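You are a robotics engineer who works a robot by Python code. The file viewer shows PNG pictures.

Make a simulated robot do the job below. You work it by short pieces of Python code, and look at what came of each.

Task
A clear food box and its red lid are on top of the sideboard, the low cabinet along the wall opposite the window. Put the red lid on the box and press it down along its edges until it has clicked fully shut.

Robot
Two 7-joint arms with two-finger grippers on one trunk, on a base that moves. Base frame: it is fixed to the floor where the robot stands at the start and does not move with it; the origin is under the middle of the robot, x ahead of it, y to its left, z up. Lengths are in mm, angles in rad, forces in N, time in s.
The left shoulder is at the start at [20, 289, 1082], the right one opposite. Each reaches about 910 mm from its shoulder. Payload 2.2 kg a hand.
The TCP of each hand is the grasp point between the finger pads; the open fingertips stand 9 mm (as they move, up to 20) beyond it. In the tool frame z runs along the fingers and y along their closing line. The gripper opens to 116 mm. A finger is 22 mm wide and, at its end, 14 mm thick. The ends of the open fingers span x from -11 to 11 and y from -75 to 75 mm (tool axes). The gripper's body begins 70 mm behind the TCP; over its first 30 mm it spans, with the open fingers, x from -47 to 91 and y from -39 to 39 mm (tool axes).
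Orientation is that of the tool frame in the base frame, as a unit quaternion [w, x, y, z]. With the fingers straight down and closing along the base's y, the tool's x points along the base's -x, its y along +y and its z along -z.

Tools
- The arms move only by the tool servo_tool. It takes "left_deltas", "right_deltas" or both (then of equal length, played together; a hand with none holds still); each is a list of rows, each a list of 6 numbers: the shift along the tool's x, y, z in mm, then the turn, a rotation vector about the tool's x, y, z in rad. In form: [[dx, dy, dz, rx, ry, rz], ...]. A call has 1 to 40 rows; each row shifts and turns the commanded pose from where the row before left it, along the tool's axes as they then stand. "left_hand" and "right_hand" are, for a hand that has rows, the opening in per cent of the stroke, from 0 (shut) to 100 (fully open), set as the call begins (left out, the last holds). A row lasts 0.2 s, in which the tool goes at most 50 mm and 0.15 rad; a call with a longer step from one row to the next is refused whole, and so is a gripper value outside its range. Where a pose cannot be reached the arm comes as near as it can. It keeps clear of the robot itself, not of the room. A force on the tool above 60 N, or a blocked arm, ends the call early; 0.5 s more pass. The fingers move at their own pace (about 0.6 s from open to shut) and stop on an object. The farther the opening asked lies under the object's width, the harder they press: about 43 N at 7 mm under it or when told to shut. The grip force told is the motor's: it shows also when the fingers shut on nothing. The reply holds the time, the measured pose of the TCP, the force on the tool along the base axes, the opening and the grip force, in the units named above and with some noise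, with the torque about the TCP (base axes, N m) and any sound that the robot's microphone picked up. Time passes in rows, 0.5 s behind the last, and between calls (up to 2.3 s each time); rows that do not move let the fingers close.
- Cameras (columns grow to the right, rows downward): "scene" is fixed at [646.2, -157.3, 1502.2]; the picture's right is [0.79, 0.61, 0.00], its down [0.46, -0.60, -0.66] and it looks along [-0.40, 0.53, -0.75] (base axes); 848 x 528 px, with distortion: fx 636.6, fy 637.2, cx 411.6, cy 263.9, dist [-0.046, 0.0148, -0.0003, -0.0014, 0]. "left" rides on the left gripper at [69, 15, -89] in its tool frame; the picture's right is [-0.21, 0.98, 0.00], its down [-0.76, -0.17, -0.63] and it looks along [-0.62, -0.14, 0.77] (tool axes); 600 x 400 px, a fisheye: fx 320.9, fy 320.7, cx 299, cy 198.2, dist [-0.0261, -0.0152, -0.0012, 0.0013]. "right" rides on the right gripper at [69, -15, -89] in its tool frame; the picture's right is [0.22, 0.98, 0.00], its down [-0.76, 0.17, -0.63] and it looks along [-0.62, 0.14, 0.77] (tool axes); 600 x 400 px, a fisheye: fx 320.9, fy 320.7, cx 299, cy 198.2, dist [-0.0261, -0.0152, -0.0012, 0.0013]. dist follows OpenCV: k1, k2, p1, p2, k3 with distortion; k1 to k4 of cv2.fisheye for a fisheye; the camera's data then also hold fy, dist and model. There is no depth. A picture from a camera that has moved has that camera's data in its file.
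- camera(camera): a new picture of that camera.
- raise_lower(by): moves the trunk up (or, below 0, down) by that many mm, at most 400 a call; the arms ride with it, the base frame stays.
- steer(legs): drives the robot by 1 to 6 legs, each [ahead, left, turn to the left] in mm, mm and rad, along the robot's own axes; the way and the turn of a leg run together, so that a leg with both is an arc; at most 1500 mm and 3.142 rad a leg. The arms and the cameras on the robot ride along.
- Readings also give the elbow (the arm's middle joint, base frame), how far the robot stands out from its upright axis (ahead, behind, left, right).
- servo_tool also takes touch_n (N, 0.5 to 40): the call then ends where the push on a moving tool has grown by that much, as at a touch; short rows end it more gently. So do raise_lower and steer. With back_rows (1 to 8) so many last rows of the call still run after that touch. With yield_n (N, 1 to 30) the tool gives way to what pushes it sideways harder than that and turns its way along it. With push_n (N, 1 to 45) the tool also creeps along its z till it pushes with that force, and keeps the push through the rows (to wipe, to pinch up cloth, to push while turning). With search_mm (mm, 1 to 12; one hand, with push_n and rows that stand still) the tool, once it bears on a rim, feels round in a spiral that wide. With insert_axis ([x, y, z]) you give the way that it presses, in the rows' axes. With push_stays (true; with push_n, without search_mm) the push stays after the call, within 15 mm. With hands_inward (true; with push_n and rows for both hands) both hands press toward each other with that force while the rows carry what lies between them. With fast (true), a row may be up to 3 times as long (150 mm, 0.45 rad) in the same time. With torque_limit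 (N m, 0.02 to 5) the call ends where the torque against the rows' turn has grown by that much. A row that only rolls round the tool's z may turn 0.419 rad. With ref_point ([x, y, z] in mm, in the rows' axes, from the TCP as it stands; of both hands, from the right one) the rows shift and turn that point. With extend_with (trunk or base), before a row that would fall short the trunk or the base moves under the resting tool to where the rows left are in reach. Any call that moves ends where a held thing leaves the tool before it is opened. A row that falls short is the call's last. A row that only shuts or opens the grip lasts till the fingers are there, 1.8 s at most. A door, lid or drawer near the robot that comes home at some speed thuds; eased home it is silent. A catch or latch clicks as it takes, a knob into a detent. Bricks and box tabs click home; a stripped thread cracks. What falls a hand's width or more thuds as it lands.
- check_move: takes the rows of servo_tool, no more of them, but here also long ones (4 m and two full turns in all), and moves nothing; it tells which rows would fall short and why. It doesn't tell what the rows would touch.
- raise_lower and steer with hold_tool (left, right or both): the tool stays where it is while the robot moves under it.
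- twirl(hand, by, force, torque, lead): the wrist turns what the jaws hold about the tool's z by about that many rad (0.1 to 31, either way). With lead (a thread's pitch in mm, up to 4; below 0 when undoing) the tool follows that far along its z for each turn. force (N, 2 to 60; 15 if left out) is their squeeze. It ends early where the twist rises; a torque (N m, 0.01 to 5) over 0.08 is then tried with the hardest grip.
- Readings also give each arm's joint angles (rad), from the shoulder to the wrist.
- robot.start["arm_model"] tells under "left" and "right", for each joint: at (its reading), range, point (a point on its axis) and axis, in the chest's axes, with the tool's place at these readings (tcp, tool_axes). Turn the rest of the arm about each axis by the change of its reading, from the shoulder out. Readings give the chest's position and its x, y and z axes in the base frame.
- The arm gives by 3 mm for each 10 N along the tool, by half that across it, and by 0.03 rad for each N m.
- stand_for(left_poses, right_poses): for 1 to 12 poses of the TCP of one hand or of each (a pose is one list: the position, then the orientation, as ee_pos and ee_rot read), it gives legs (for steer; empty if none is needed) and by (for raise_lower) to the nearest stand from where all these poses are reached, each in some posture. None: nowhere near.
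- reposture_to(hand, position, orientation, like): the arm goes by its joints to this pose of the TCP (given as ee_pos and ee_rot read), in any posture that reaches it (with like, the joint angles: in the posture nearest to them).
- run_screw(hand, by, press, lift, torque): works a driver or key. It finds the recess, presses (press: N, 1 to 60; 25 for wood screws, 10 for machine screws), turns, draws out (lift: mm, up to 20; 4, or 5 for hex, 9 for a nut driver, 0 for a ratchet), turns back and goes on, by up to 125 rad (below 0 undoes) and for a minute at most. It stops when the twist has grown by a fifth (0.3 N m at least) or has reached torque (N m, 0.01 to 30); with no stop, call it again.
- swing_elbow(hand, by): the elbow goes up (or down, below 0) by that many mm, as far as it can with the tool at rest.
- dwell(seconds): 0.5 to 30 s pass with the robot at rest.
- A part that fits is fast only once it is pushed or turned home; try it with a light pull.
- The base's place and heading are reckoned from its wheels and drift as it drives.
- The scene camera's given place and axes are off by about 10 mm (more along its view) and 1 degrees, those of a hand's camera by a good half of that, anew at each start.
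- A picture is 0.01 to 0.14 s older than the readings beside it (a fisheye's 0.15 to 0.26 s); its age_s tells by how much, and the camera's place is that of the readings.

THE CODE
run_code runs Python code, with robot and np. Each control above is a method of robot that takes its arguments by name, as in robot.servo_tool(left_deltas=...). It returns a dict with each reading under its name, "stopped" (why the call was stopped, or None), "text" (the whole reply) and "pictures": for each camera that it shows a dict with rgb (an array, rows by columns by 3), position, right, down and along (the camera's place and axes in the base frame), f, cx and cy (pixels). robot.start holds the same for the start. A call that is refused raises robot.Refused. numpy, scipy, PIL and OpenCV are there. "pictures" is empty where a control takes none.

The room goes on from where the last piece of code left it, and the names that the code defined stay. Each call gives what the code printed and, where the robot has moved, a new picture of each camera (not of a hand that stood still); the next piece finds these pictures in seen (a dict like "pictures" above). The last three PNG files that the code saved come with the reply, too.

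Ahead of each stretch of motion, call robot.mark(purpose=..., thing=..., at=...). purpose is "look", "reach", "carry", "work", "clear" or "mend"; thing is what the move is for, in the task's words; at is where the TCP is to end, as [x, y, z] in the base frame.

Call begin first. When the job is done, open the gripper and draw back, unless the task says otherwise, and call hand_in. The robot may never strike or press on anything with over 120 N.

Request:
begin()

```text
The code runs in /workdir/runs/start0.
time: 0.0
left_ee_pos: [394.0, 512.6, 1094.4]
left_ee_rot: [-0.001, 0.0, 1.0, -0.002]
left_ft_force: [-0.2, 0.5, -0.4]
left_moment: [-0.04, 0.0, 0.01]
left_finger_gap: 114.4
left_gripper_force: 0.0
left_joint angles: [2.906, 0.07, -0.576, 1.799, 0.079, -1.105, -0.611]
left_elbow: [127.2, 330.5, 1426.2]
right_ee_pos: [326.6, 34.3, 1140.8]
right_ee_rot: [-0.001, 0.0, 1.0, -0.001]
right_ft_force: [0.0, 0.0, 0.0]
right_moment: [0.0, 0.0, -0.02]
right_finger_gap: 114.4
right_gripper_force: 0.1
right_joint angles: [2.332, 0.126, 1.534, 1.672, 2.325, 1.559, -1.614]
right_elbow: [286.2, -302.9, 1334.9]
trunk travel left (down, up): [-225.0, 265.0]
robot x, y, heading: [-2.6, -0.7, 0.003]
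stands out: [449.0, 274.0, 587.0, 361.0]
chest position: [3.2, 2.8, 1080.3]
chest axes: [[1.0, 0.0, -0.0032], [0.0, 1.0, -0.0021], [0.0032, 0.0021, 1.0]]
at 0 s; pictures: scene, right, left
```

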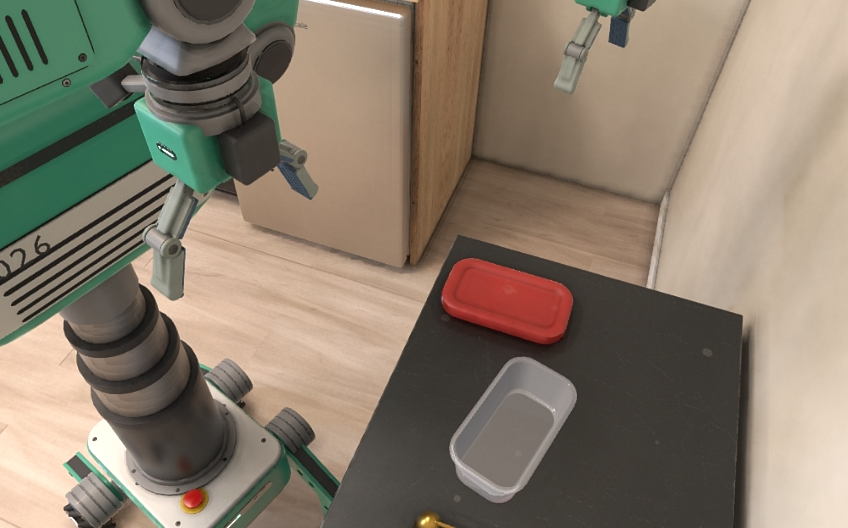

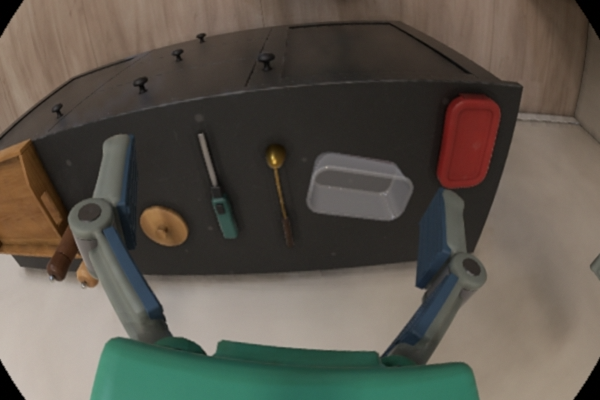

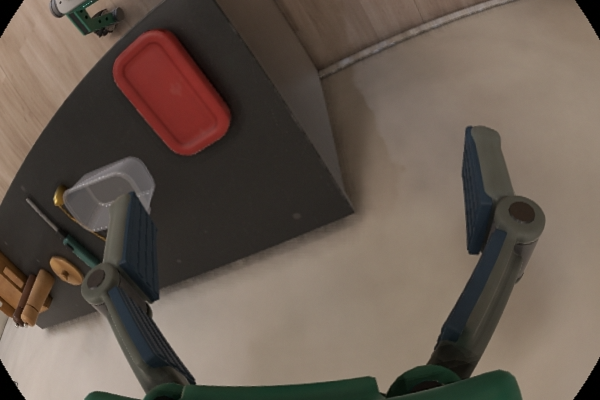

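```python
import cv2, json
from PIL import Image
from scipy.spatial.transform import Rotation as R
S=robot.start
print(S.keys())
for k,v in S['pictures'].items():
    print(k,{a:(b if a!='rgb' else b.shape) for a,b in v.items()})
print(S['arm_model'])
def crop(p,x0,y0,x1,y1,s,name,grid=20):
    im=p['rgb'][y0:y1,x0:x1]
    im=cv2.resize(im,None,fx=s,fy=s,interpolation=cv2.INTER_CUBIC).copy()
    if grid:
        for x in range((x0//grid+1)*grid,x1,grid):
            X=int((x-x0+.5)*s); cv2.line(im,(X,0),(X,8),(255,255,0),1); cv2.putText(im,str(x),(X-12,20),0,.35,(255,255,0),1)
        for y in range((y0//grid+1)*grid,y1,grid):
            Y=int((y-y0+.5)*s); cv2.line(im,(0,Y),(8,Y),(255,255,0),1); cv2.putText(im,str(y),(10,Y+4),0,.35,(255,255,0),1)
    Image.fromarray(im).save(name)
P=S['pictures']
crop(P['scene'],420,235,600,365,6,'a.png')
crop(P['scene'],430,345,600,515,6,'b.png')
crop(P['right'],290,70,530,240,5,'c.png')
```

```text
dict_keys(['stopped', 'text', 'time', 'left_ee_pos', 'left_ee_rot', 'left_ft_force', 'left_moment', 'left_finger_gap', 'left_gripper_force', 'left_joint angles', 'left_elbow', 'right_ee_pos', 'right_ee_rot', 'right_ft_force', 'right_moment', 'right_finger_gap', 'right_gripper_force', 'right_joint angles', 'right_elbow', 'trunk travel left (down, up)', 'robot x, y, heading', 'stands out', 'chest position', 'chest axes', 'pictures', 'arm_model'])
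scene {'position': array([ 646.2, -157.3, 1502.2]), 'right': array([0.7948, 0.6068, 0.    ]), 'down': array([ 0.4556, -0.5968, -0.6605]), 'along': array([-0.4008,  0.525 , -0.7508]), 'f': 636.6, 'cx': 411.6, 'cy': 263.9, 'fy': 637.2, 'dist': array([-0.046 ,  0.0148, -0.0003, -0.0014,  0.    ]), 'model': 'radial', 'age_s': 0.042, 'rgb': (528, 848, 3)}
right {'position': array([ 256.7,   19.8, 1229.7]), 'right': array([-2.144e-01,  9.768e-01, -2.000e-04]), 'down': array([0.7571, 0.1662, 0.6319]), 'along': array([ 0.6173,  0.1352, -0.775 ]), 'f': 320.9, 'cx': 299.0, 'cy': 198.2, 'fy': 320.7, 'dist': array([-0.0261, -0.0152, -0.0012,  0.0013]), 'model': 'fisheye', 'age_s': 0.214, 'rgb': (400, 600, 3)}
left {'position': array([ 322.4,  527.1, 1183.9]), 'right': array([ 0.2154,  0.9765, -0.0024]), 'down': array([ 0.7575, -0.1655,  0.6314]), 'along': array([ 0.6161, -0.1379, -0.7754]), 'f': 320.9, 'cx': 299.0, 'cy': 198.2, 'fy': 320.7, 'dist': array([-0.0261, -0.0152, -0.0012,  0.0013]), 'model': 'fisheye', 'age_s': 0.198, 'rgb': (400, 600, 3)}
{'left': {'at': [2.90597, 0.07016, -0.57578, 1.79961, 0.07871, -1.10514, -0.61087], 'range': [[-1.15192, 2.96706], [-0.40143, 2.56563], [-2.56563, 2.56563], [0.03491, 2.51327], [-2.86234, 2.86234], [-2.00713, 2.00713], [-3.00197, 3.00197]], 'point': [[16.6, 213.3, 1.5], [16.5, 286.3, 1.7], [41.6, 293.7, 107.7], [125.4, 328.0, 347.9], [217.1, 389.2, 328.2], [384.9, 506.7, 226.9], [385.2, 506.9, 171.9]], 'axis': [[0.0, -1.0, -0.0021], [-0.9731, -0.0005, 0.2303], [-0.2297, -0.068, -0.9709], [-0.5434, 0.8366, 0.07], [-0.7343, -0.514, 0.4434], [0.5737, -0.8191, 0.0005], [-0.0054, -0.0032, 1.0]], 'slides': [False, False, False, False, False, False, False], 'tcp': [386.0, 507.3, 19.3], 'tool_axes': [[-1.0, 0.0, -0.0054], [-0.0001, 1.0, 0.0032],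 [0.0054, 0.0032, -1.0]]}, 'right': {'at': [2.33141, 0.12601, 1.5338, 1.67255, 2.32565, 1.5591, -1.61426], 'range': [[-1.15192, 2.96706], [-0.40143, 2.56563], [-2.56563, 2.56563], [0.03491, 2.51327], [-2.86234, 2.86234], [-2.00713, 2.00713], [-3.00197, 3.00197]], 'point': [[16.6, -217.9, 0.6], [16.6, -290.9, 0.5], [94.8, -304.8, 75.4], [281.0, -306.2, 252.1], [308.3, -199.6, 272.8], [318.1, 28.7, 271.0], [318.4, 28.9, 216.0]], 'axis': [[0.0, -1.0, -0.0021], [0.6916, 0.0015, -0.7223], [0.7165, -0.1272, 0.6859], [-0.6878, 0.0352, 0.7251], [0.043, 0.999, -0.0077], [-0.9991, 0.0429, -0.0049], [0.005, 0.0038, -1.0]], 'slides': [False, False, False, False, False, False, False], 'tcp': [319.1, 29.5, 63.4], 'tool_axes': [[-1.0, -0.0006, -0.005], [-0.0006, 1.0, 0.0038], [0.005, 0.0038, -1.0]]}}
at 0 s; pictures: a.png, b.png, c.png
```

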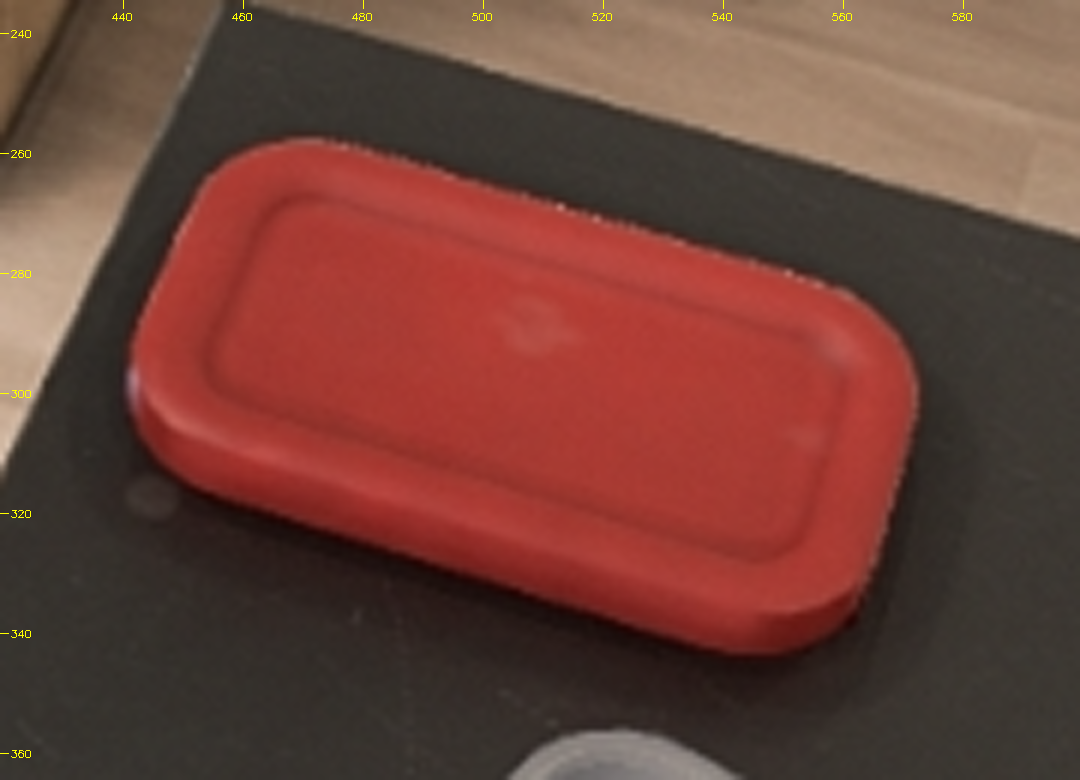

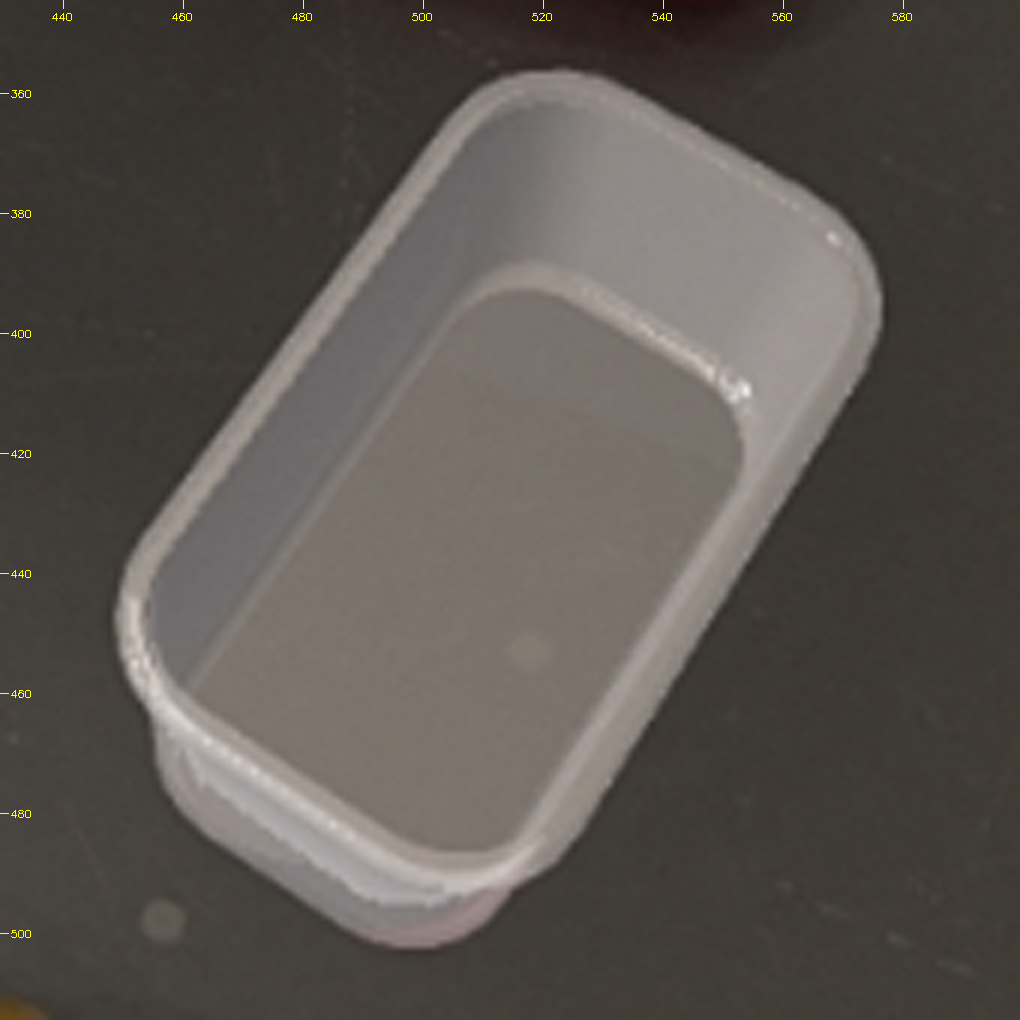

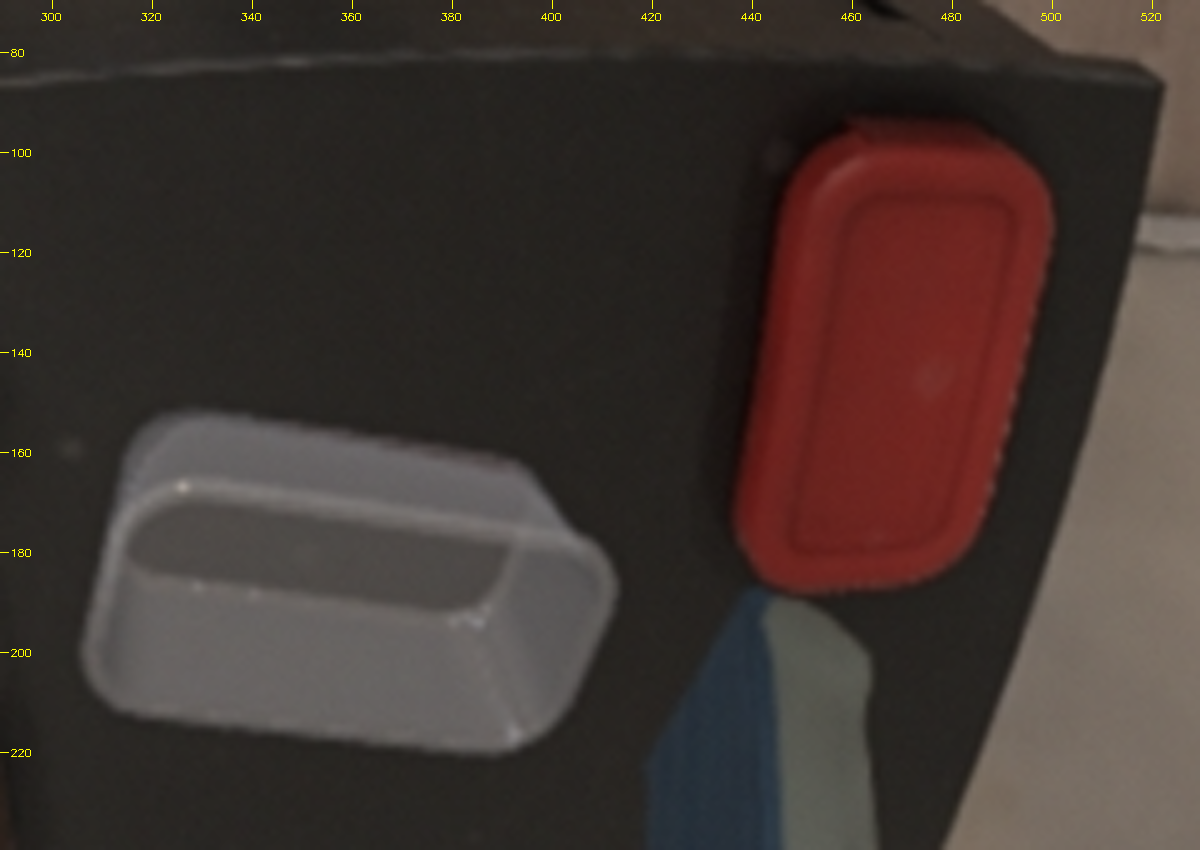

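```python
def Kof(p): return np.array([[p['f'],0,p['cx']],[0,p['fy'],p['cy']],[0,0,1.]])
def Rof(p):
    M=np.array([p['right'],p['down'],p['along']]); u,s,vt=np.linalg.svd(M); return u@vt
def ray(p,uv):
    uv=np.array(uv,float).reshape(-1,1,2)
    if p['model']=='fisheye': n=cv2.fisheye.undistortPoints(uv,Kof(p),np.array(p['dist'],float))
    else: n=cv2.undistortPoints(uv,Kof(p),np.array(p['dist'],float))
    n=n.reshape(-1,2); d=np.c_[n,np.ones(len(n))]@Rof(p)
    return d/np.linalg.norm(d,axis=1)[:,None]
def proj(p,X):
    X=np.array(X,float).reshape(-1,3); c=(X-p['position'])@Rof(p).T
    if p['model']=='fisheye':
        r=np.hypot(c[:,0],c[:,1]); th=np.arctan2(r,c[:,2]); k=p['dist']
        td=th*(1+k[0]*th**2+k[1]*th**4+k[2]*th**6+k[3]*th**8)
        return np.c_[p['f']*td*c[:,0]/r+p['cx'],p['fy']*td*c[:,1]/r+p['cy']]
    return cv2.projectPoints(c,np.zeros(3),np.zeros(3),Kof(p),np.array(p['dist'],float))[0].reshape(-1,2)
def onz(p,uv,z):
    d=ray(p,uv); return p['position']+d*((z-p['position'][2])/d[:,2])[:,None]
def tri(obs):
    A=np.zeros((3,3));b=np.zeros(3)
    for p,uv in obs:
        d=ray(p,uv)[0]; M=np.eye(3)-np.outer(d,d); A+=M;b+=M@p['position']
    X=np.linalg.solve(A,b)
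    return X,[np.round(proj(p,X)[0]-uv,1) for p,uv in obs]
np.set_printoptions(precision=3,suppress=True,linewidth=150)
sc,rt,lf=P['scene'],P['right'],P['left']
print('spot lid',tri([(sc,(508.5,289)),(rt,(475.7,145)),(lf,(176,89))]))
print('spot1',tri([(sc,(445,317.5)),(rt,(445,100.5))]))
print('spot2',tri([(sc,(456.7,497.7)),(rt,(303.7,159.5))]))
print('spot3',tri([(sc,(707,352)),(lf,(297,215))]))
print('corner',tri([(sc,(458,235)),(rt,(522.5,86))]))
print('corner',tri([(sc,(743,314)),(lf,(354,212))]))
crop(lf,40,10,250,240,5,'a.png')
```

```text
spot lid (array([412.823, 354.145, 821.401]), [array([-6. ,  2.7]), array([2.6, 1.7]), array([3.1, 2.9])])
spot1 (array([366.081, 279.709, 795.746]), [array([-2.4,  3.5]), array([3.2, 1.8])])
spot2 (array([521.673,  86.981, 798.714]), [array([-1.1,  1.1]), array([0.9, 0.6])])
spot3 (array([673.134, 448.943, 792.762]), [array([-4. ,  1.1]), array([2.1, 2.3])])
corner (array([286.851, 427.987, 783.752]), [array([-1.7,  4.2]), array([3.4, 1.8])])
corner (array([691.179, 543.321, 789.61 ]), [array([-4.4,  1.8]), array([2.5, 2.7])])
at 0 s; pictures: a.png
```

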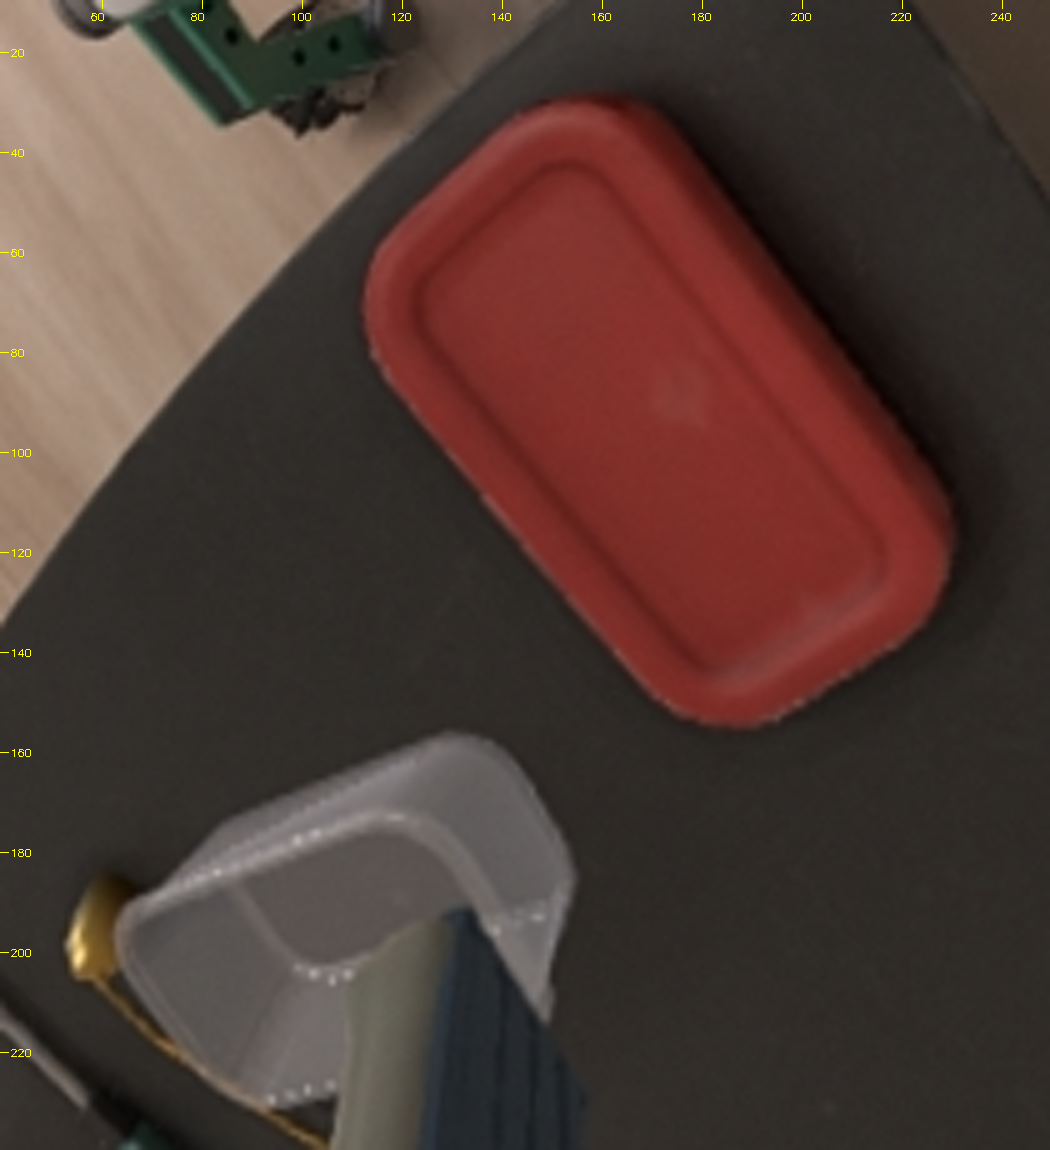

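```python
def ortho(p,z,x0,x1,y0,y1,s=3,grid=True):
    xs=np.arange(x0,x1,1/s); ys=np.arange(y1,y0,-1/s)
    X,Y=np.meshgrid(xs,ys); uv=proj(p,np.c_[X.ravel(),Y.ravel(),np.full(X.size,z)]).astype(np.float32).reshape(*X.shape,2)
    im=cv2.remap(p['rgb'],uv[...,0],uv[...,1],cv2.INTER_CUBIC)
    if grid:
        for x in range((int(x0)//20+1)*20,int(x1),20):
            X=int((x-x0)*s); cv2.line(im,(X,0),(X,8),(255,255,0),1); cv2.putText(im,str(x),(X-12,20),0,.35,(255,255,0),1)
        for y in range((int(y0)//20+1)*20,int(y1),20):
            Y=int((y1-y)*s); cv2.line(im,(0,Y),(8,Y),(255,255,0),1); cv2.putText(im,str(y),(10,Y+4),0,.35,(255,255,0),1)
    return im
Image.fromarray(np.hstack([ortho(p,812,290,540,240,450,2.4) for p in (sc,rt,lf)])).save('a.png')
Image.fromarray(np.hstack([ortho(p,855,440,660,40,280,2.6) for p in (sc,rt,lf)])).save('b.png')
Image.fromarray(cv2.resize(sc['rgb'],None,fx=2,fy=2,interpolation=cv2.INTER_CUBIC)).save('c.png')
```

```text
at 0 s; pictures: a.png, b.png, c.png
```

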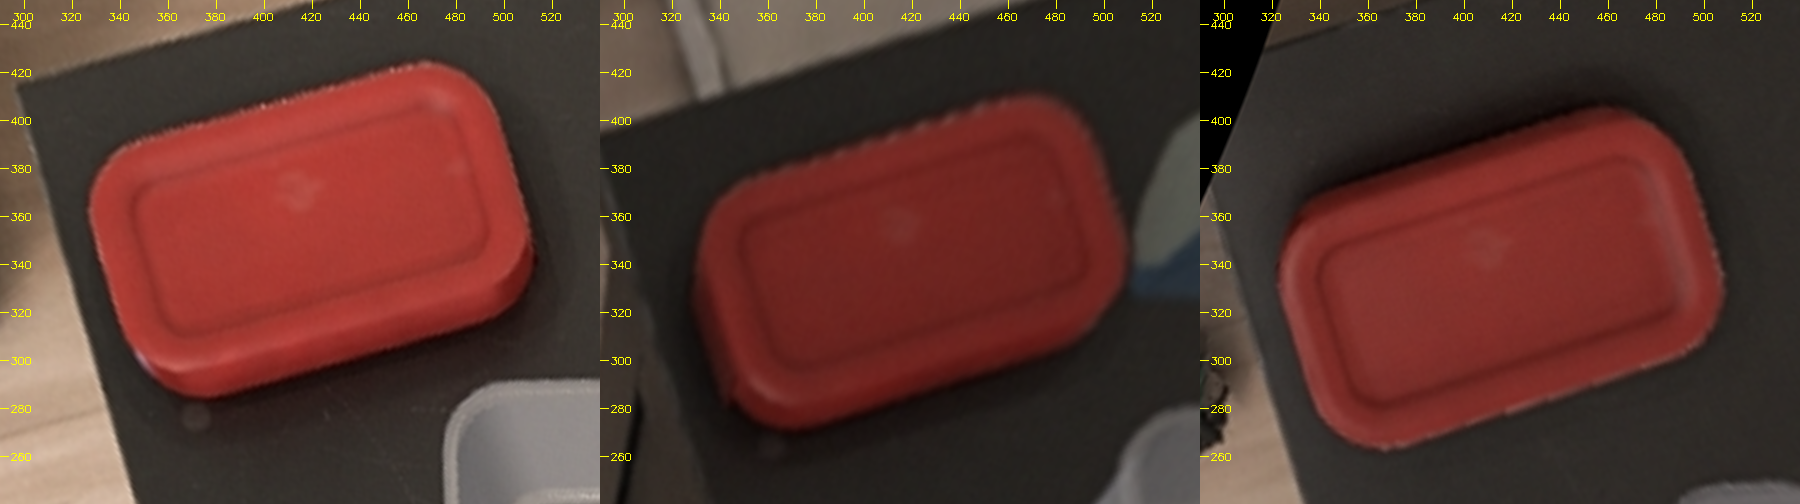

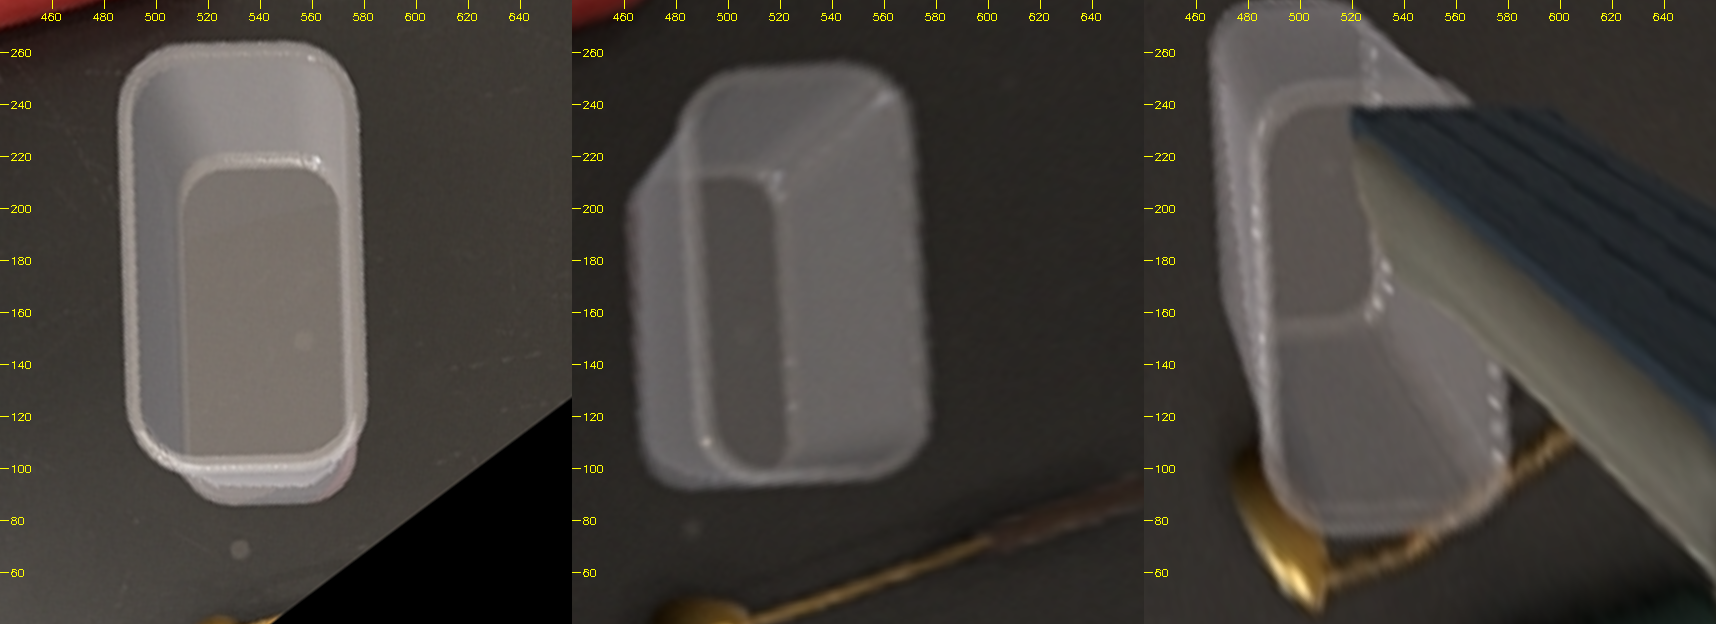

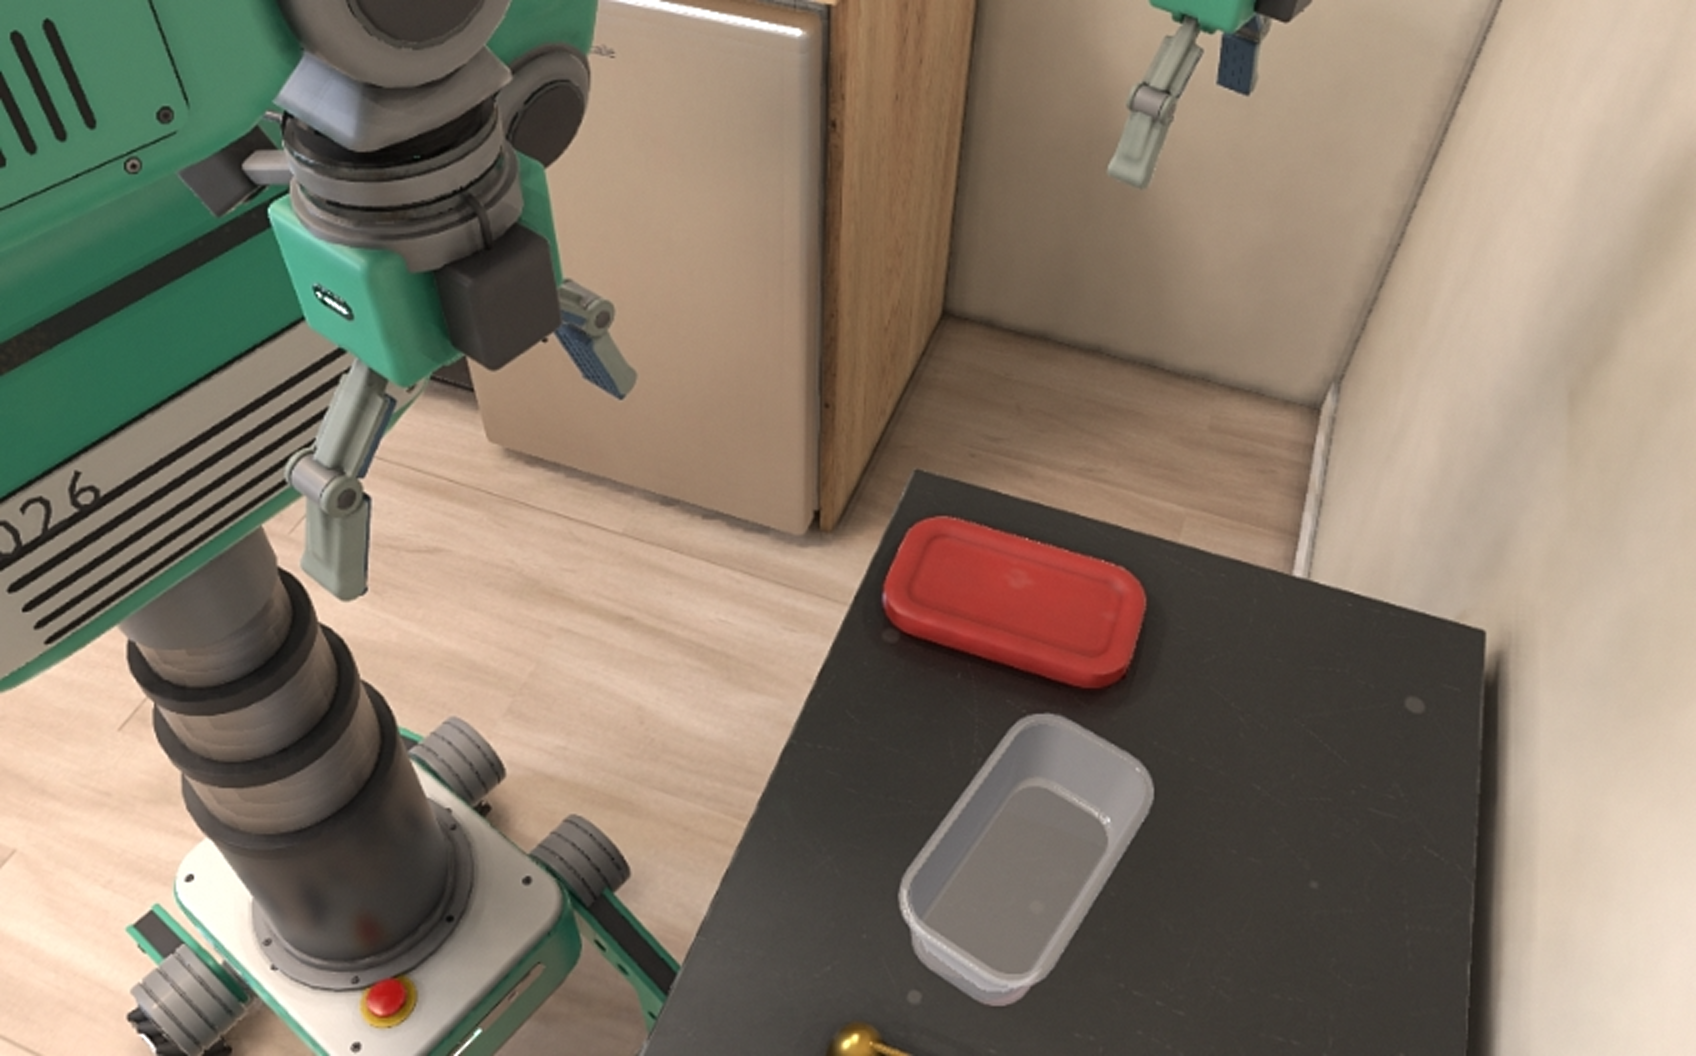

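```python
def snap(name,n=4):
    ps=[robot.camera(camera=name) for i in range(n)]
    pp=[r['pictures'][name] for r in ps]
    p=dict(pp[-1]); p['rgb']=np.mean([q['rgb'].astype(float) for q in pp],0).round().astype(np.uint8)
    for k in ('position','right','down','along'): p[k]=np.mean([q[k] for q in pp],0)
    p['name']=name; p['r']=ps[-1]
    return p,ps
sc,ps=snap('scene'); print(ps[0]['text'])
rt,ps=snap('right'); print([q['pictures']['right']['position'] for q in ps])
lf,ps=snap('left'); print([q['pictures']['left']['position'] for q in ps]); print(ps[-1]['text'])
def bright(p,g=1.6):
    q=dict(p); q['rgb']=np.clip(p['rgb'].astype(float)*g,0,255).astype(np.uint8); return q
crop(bright(lf),0,0,600,400,3,'a.png')
crop(bright(rt),0,0,600,400,3,'b.png')
```

```text
taken
[array([ 256.7,   19.8, 1229.7]), array([ 256.7,   19.8, 1229.7]), array([ 256.7,   19.8, 1229.7]), array([ 256.7,   19.8, 1229.7])]
[array([ 322.4,  527.1, 1183.9]), array([ 322.4,  527.1, 1183.9]), array([ 322.4,  527.1, 1183.9]), array([ 322.4,  527.1, 1183.9])]
taken
at 0 s; pictures: a.png, b.png
```

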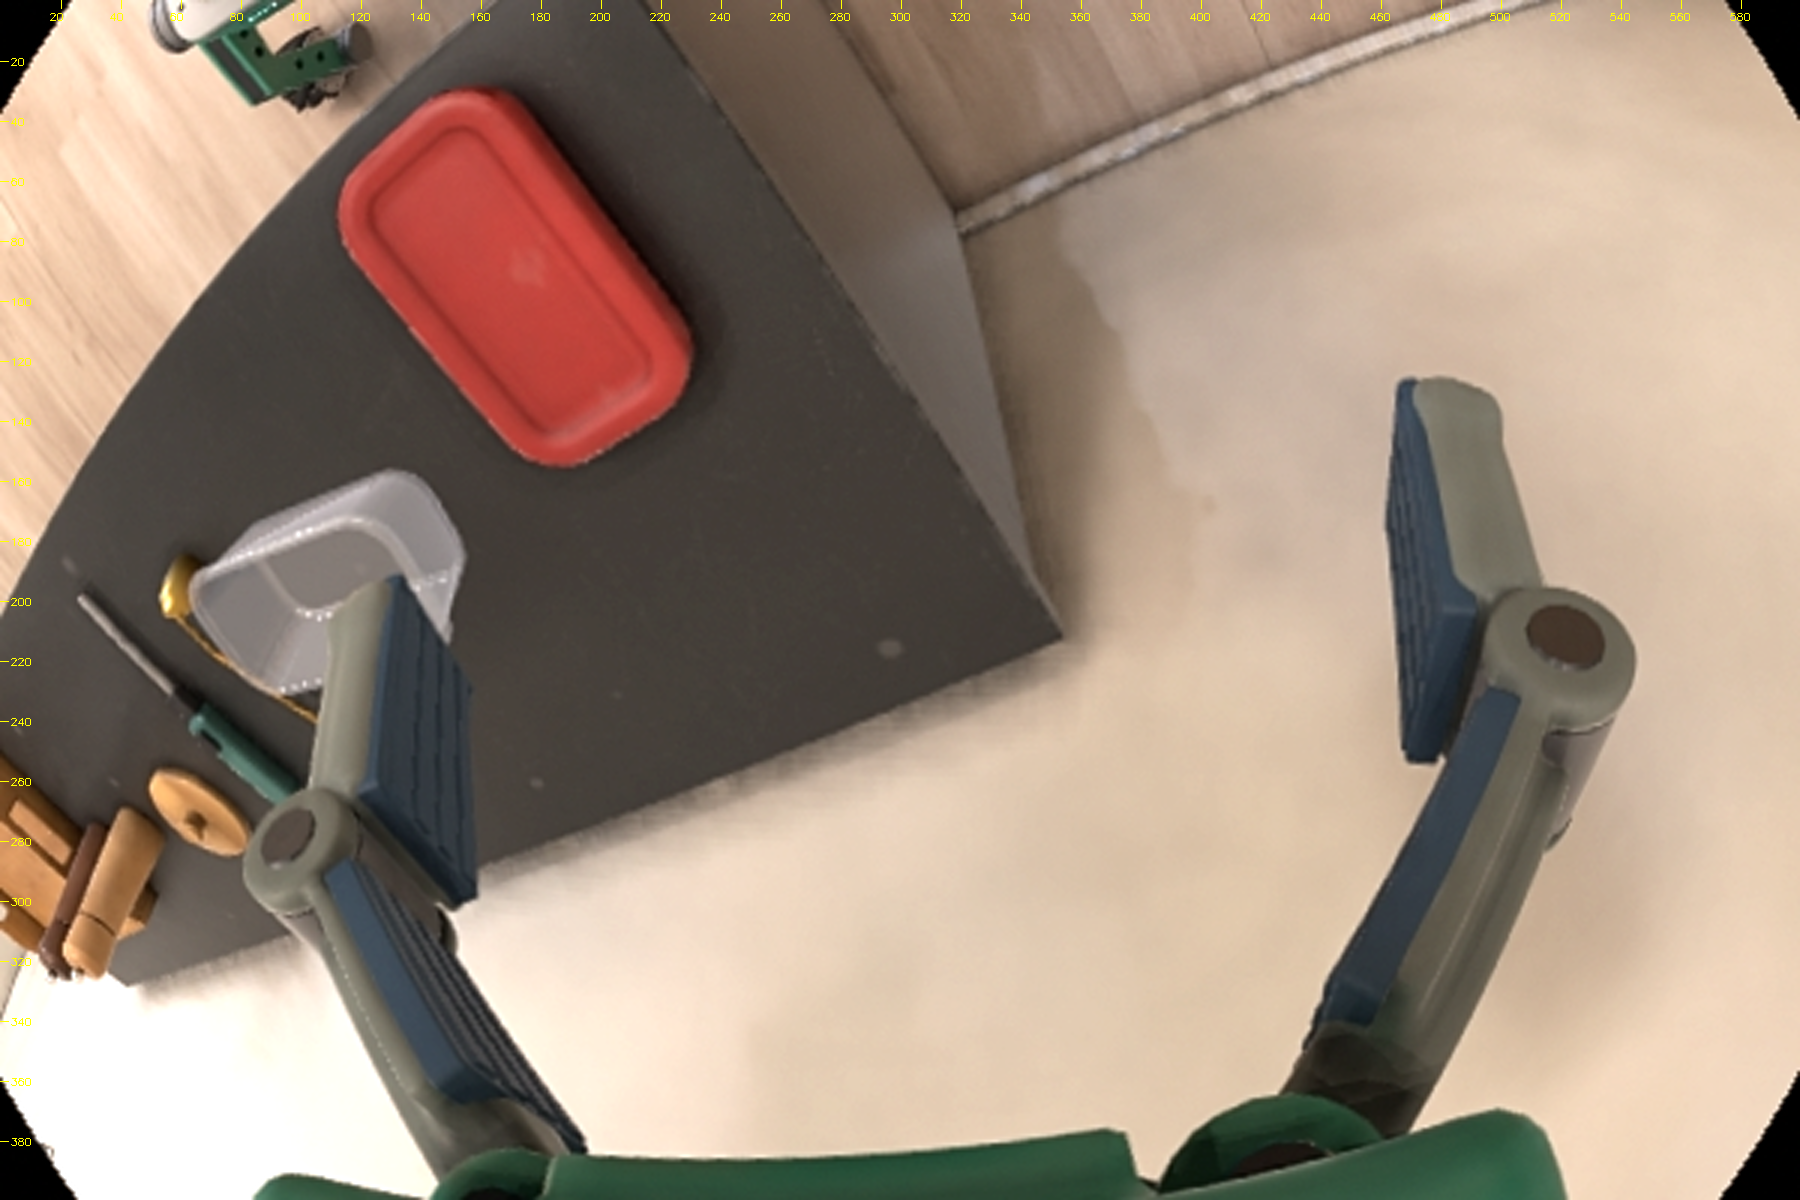

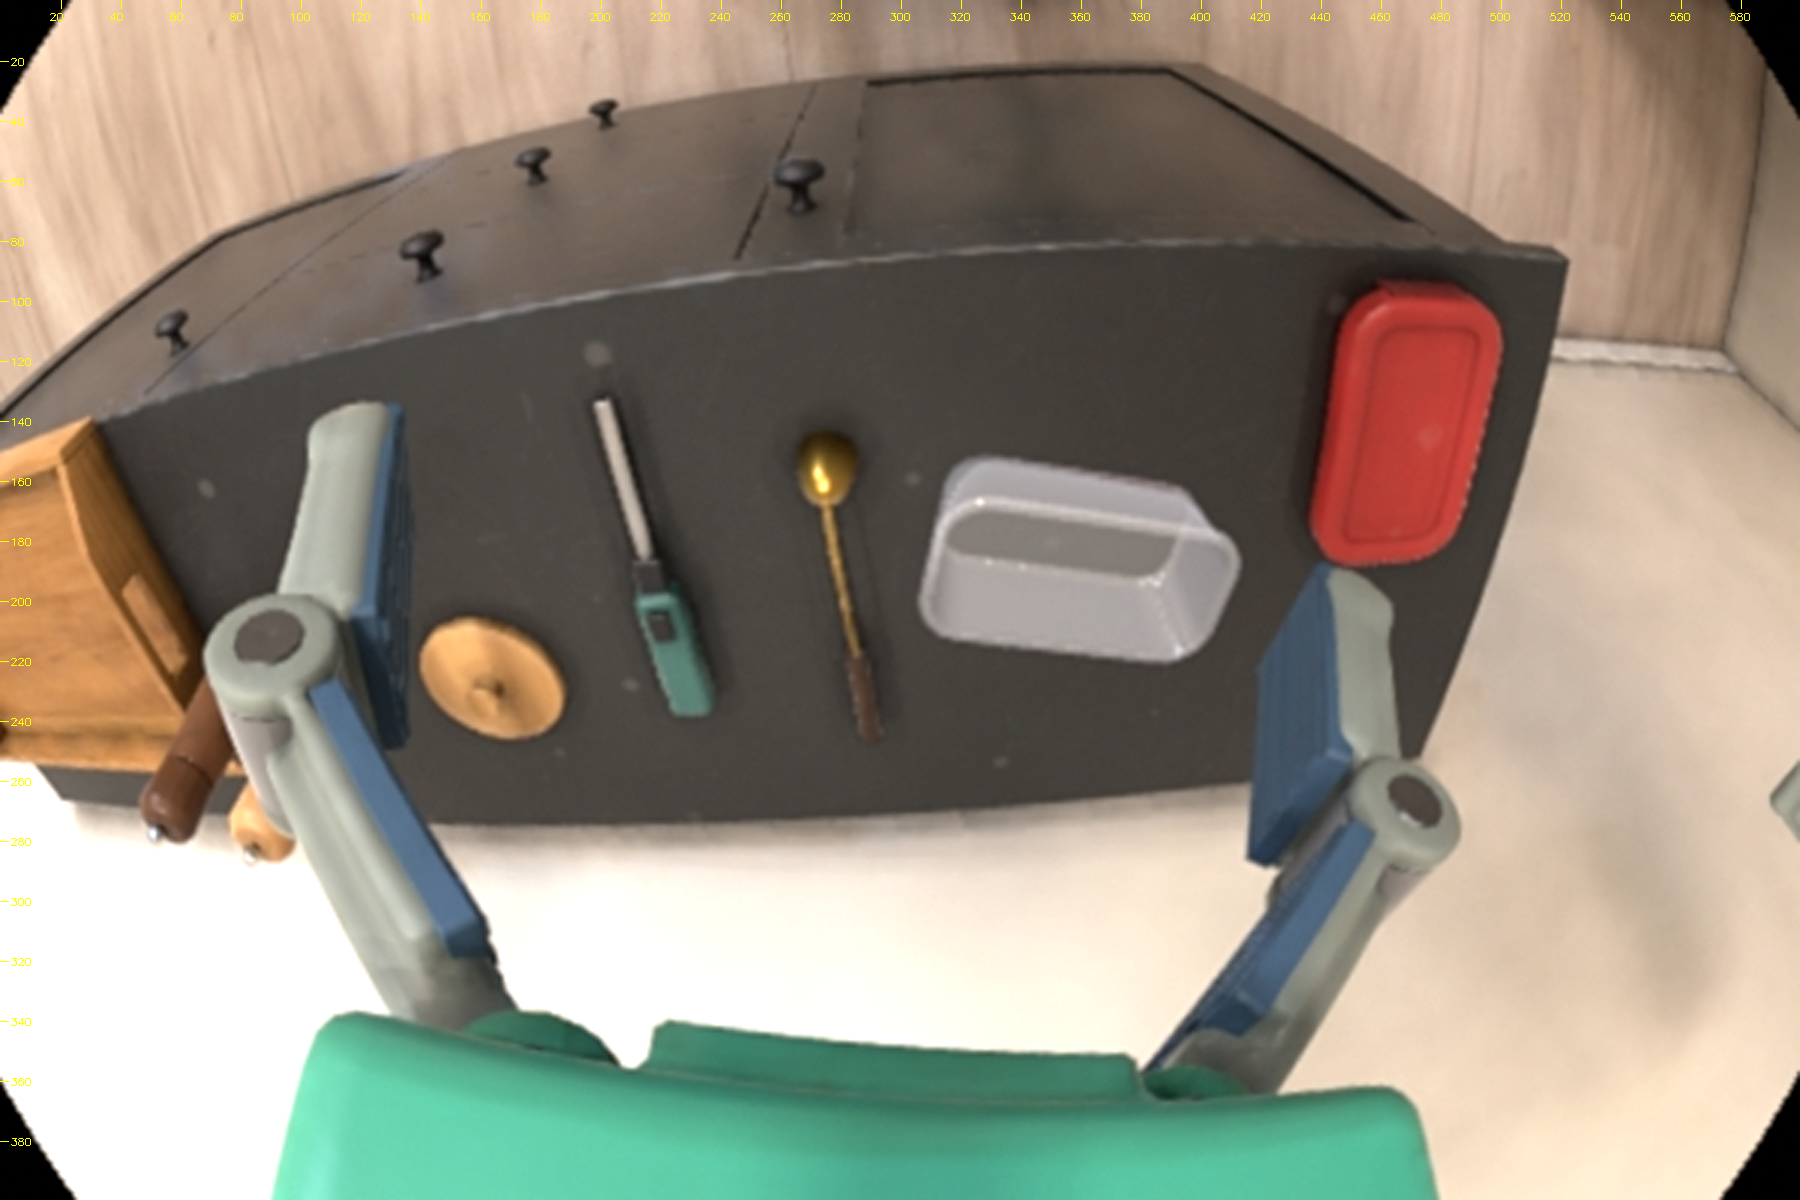

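```python
def gam(p,g=0.55):
    q=dict(p); q['rgb']=(255*(p['rgb']/255.)**g).astype(np.uint8); return q
crop(gam(rt),430,80,515,195,9,'a.png',10)
crop(gam(sc),430,250,590,355,9,'b.png',10)
crop(gam(lf),100,20,245,165,8,'c.png',10)
```

```text
at 0 s; pictures: a.png, b.png, c.png
```

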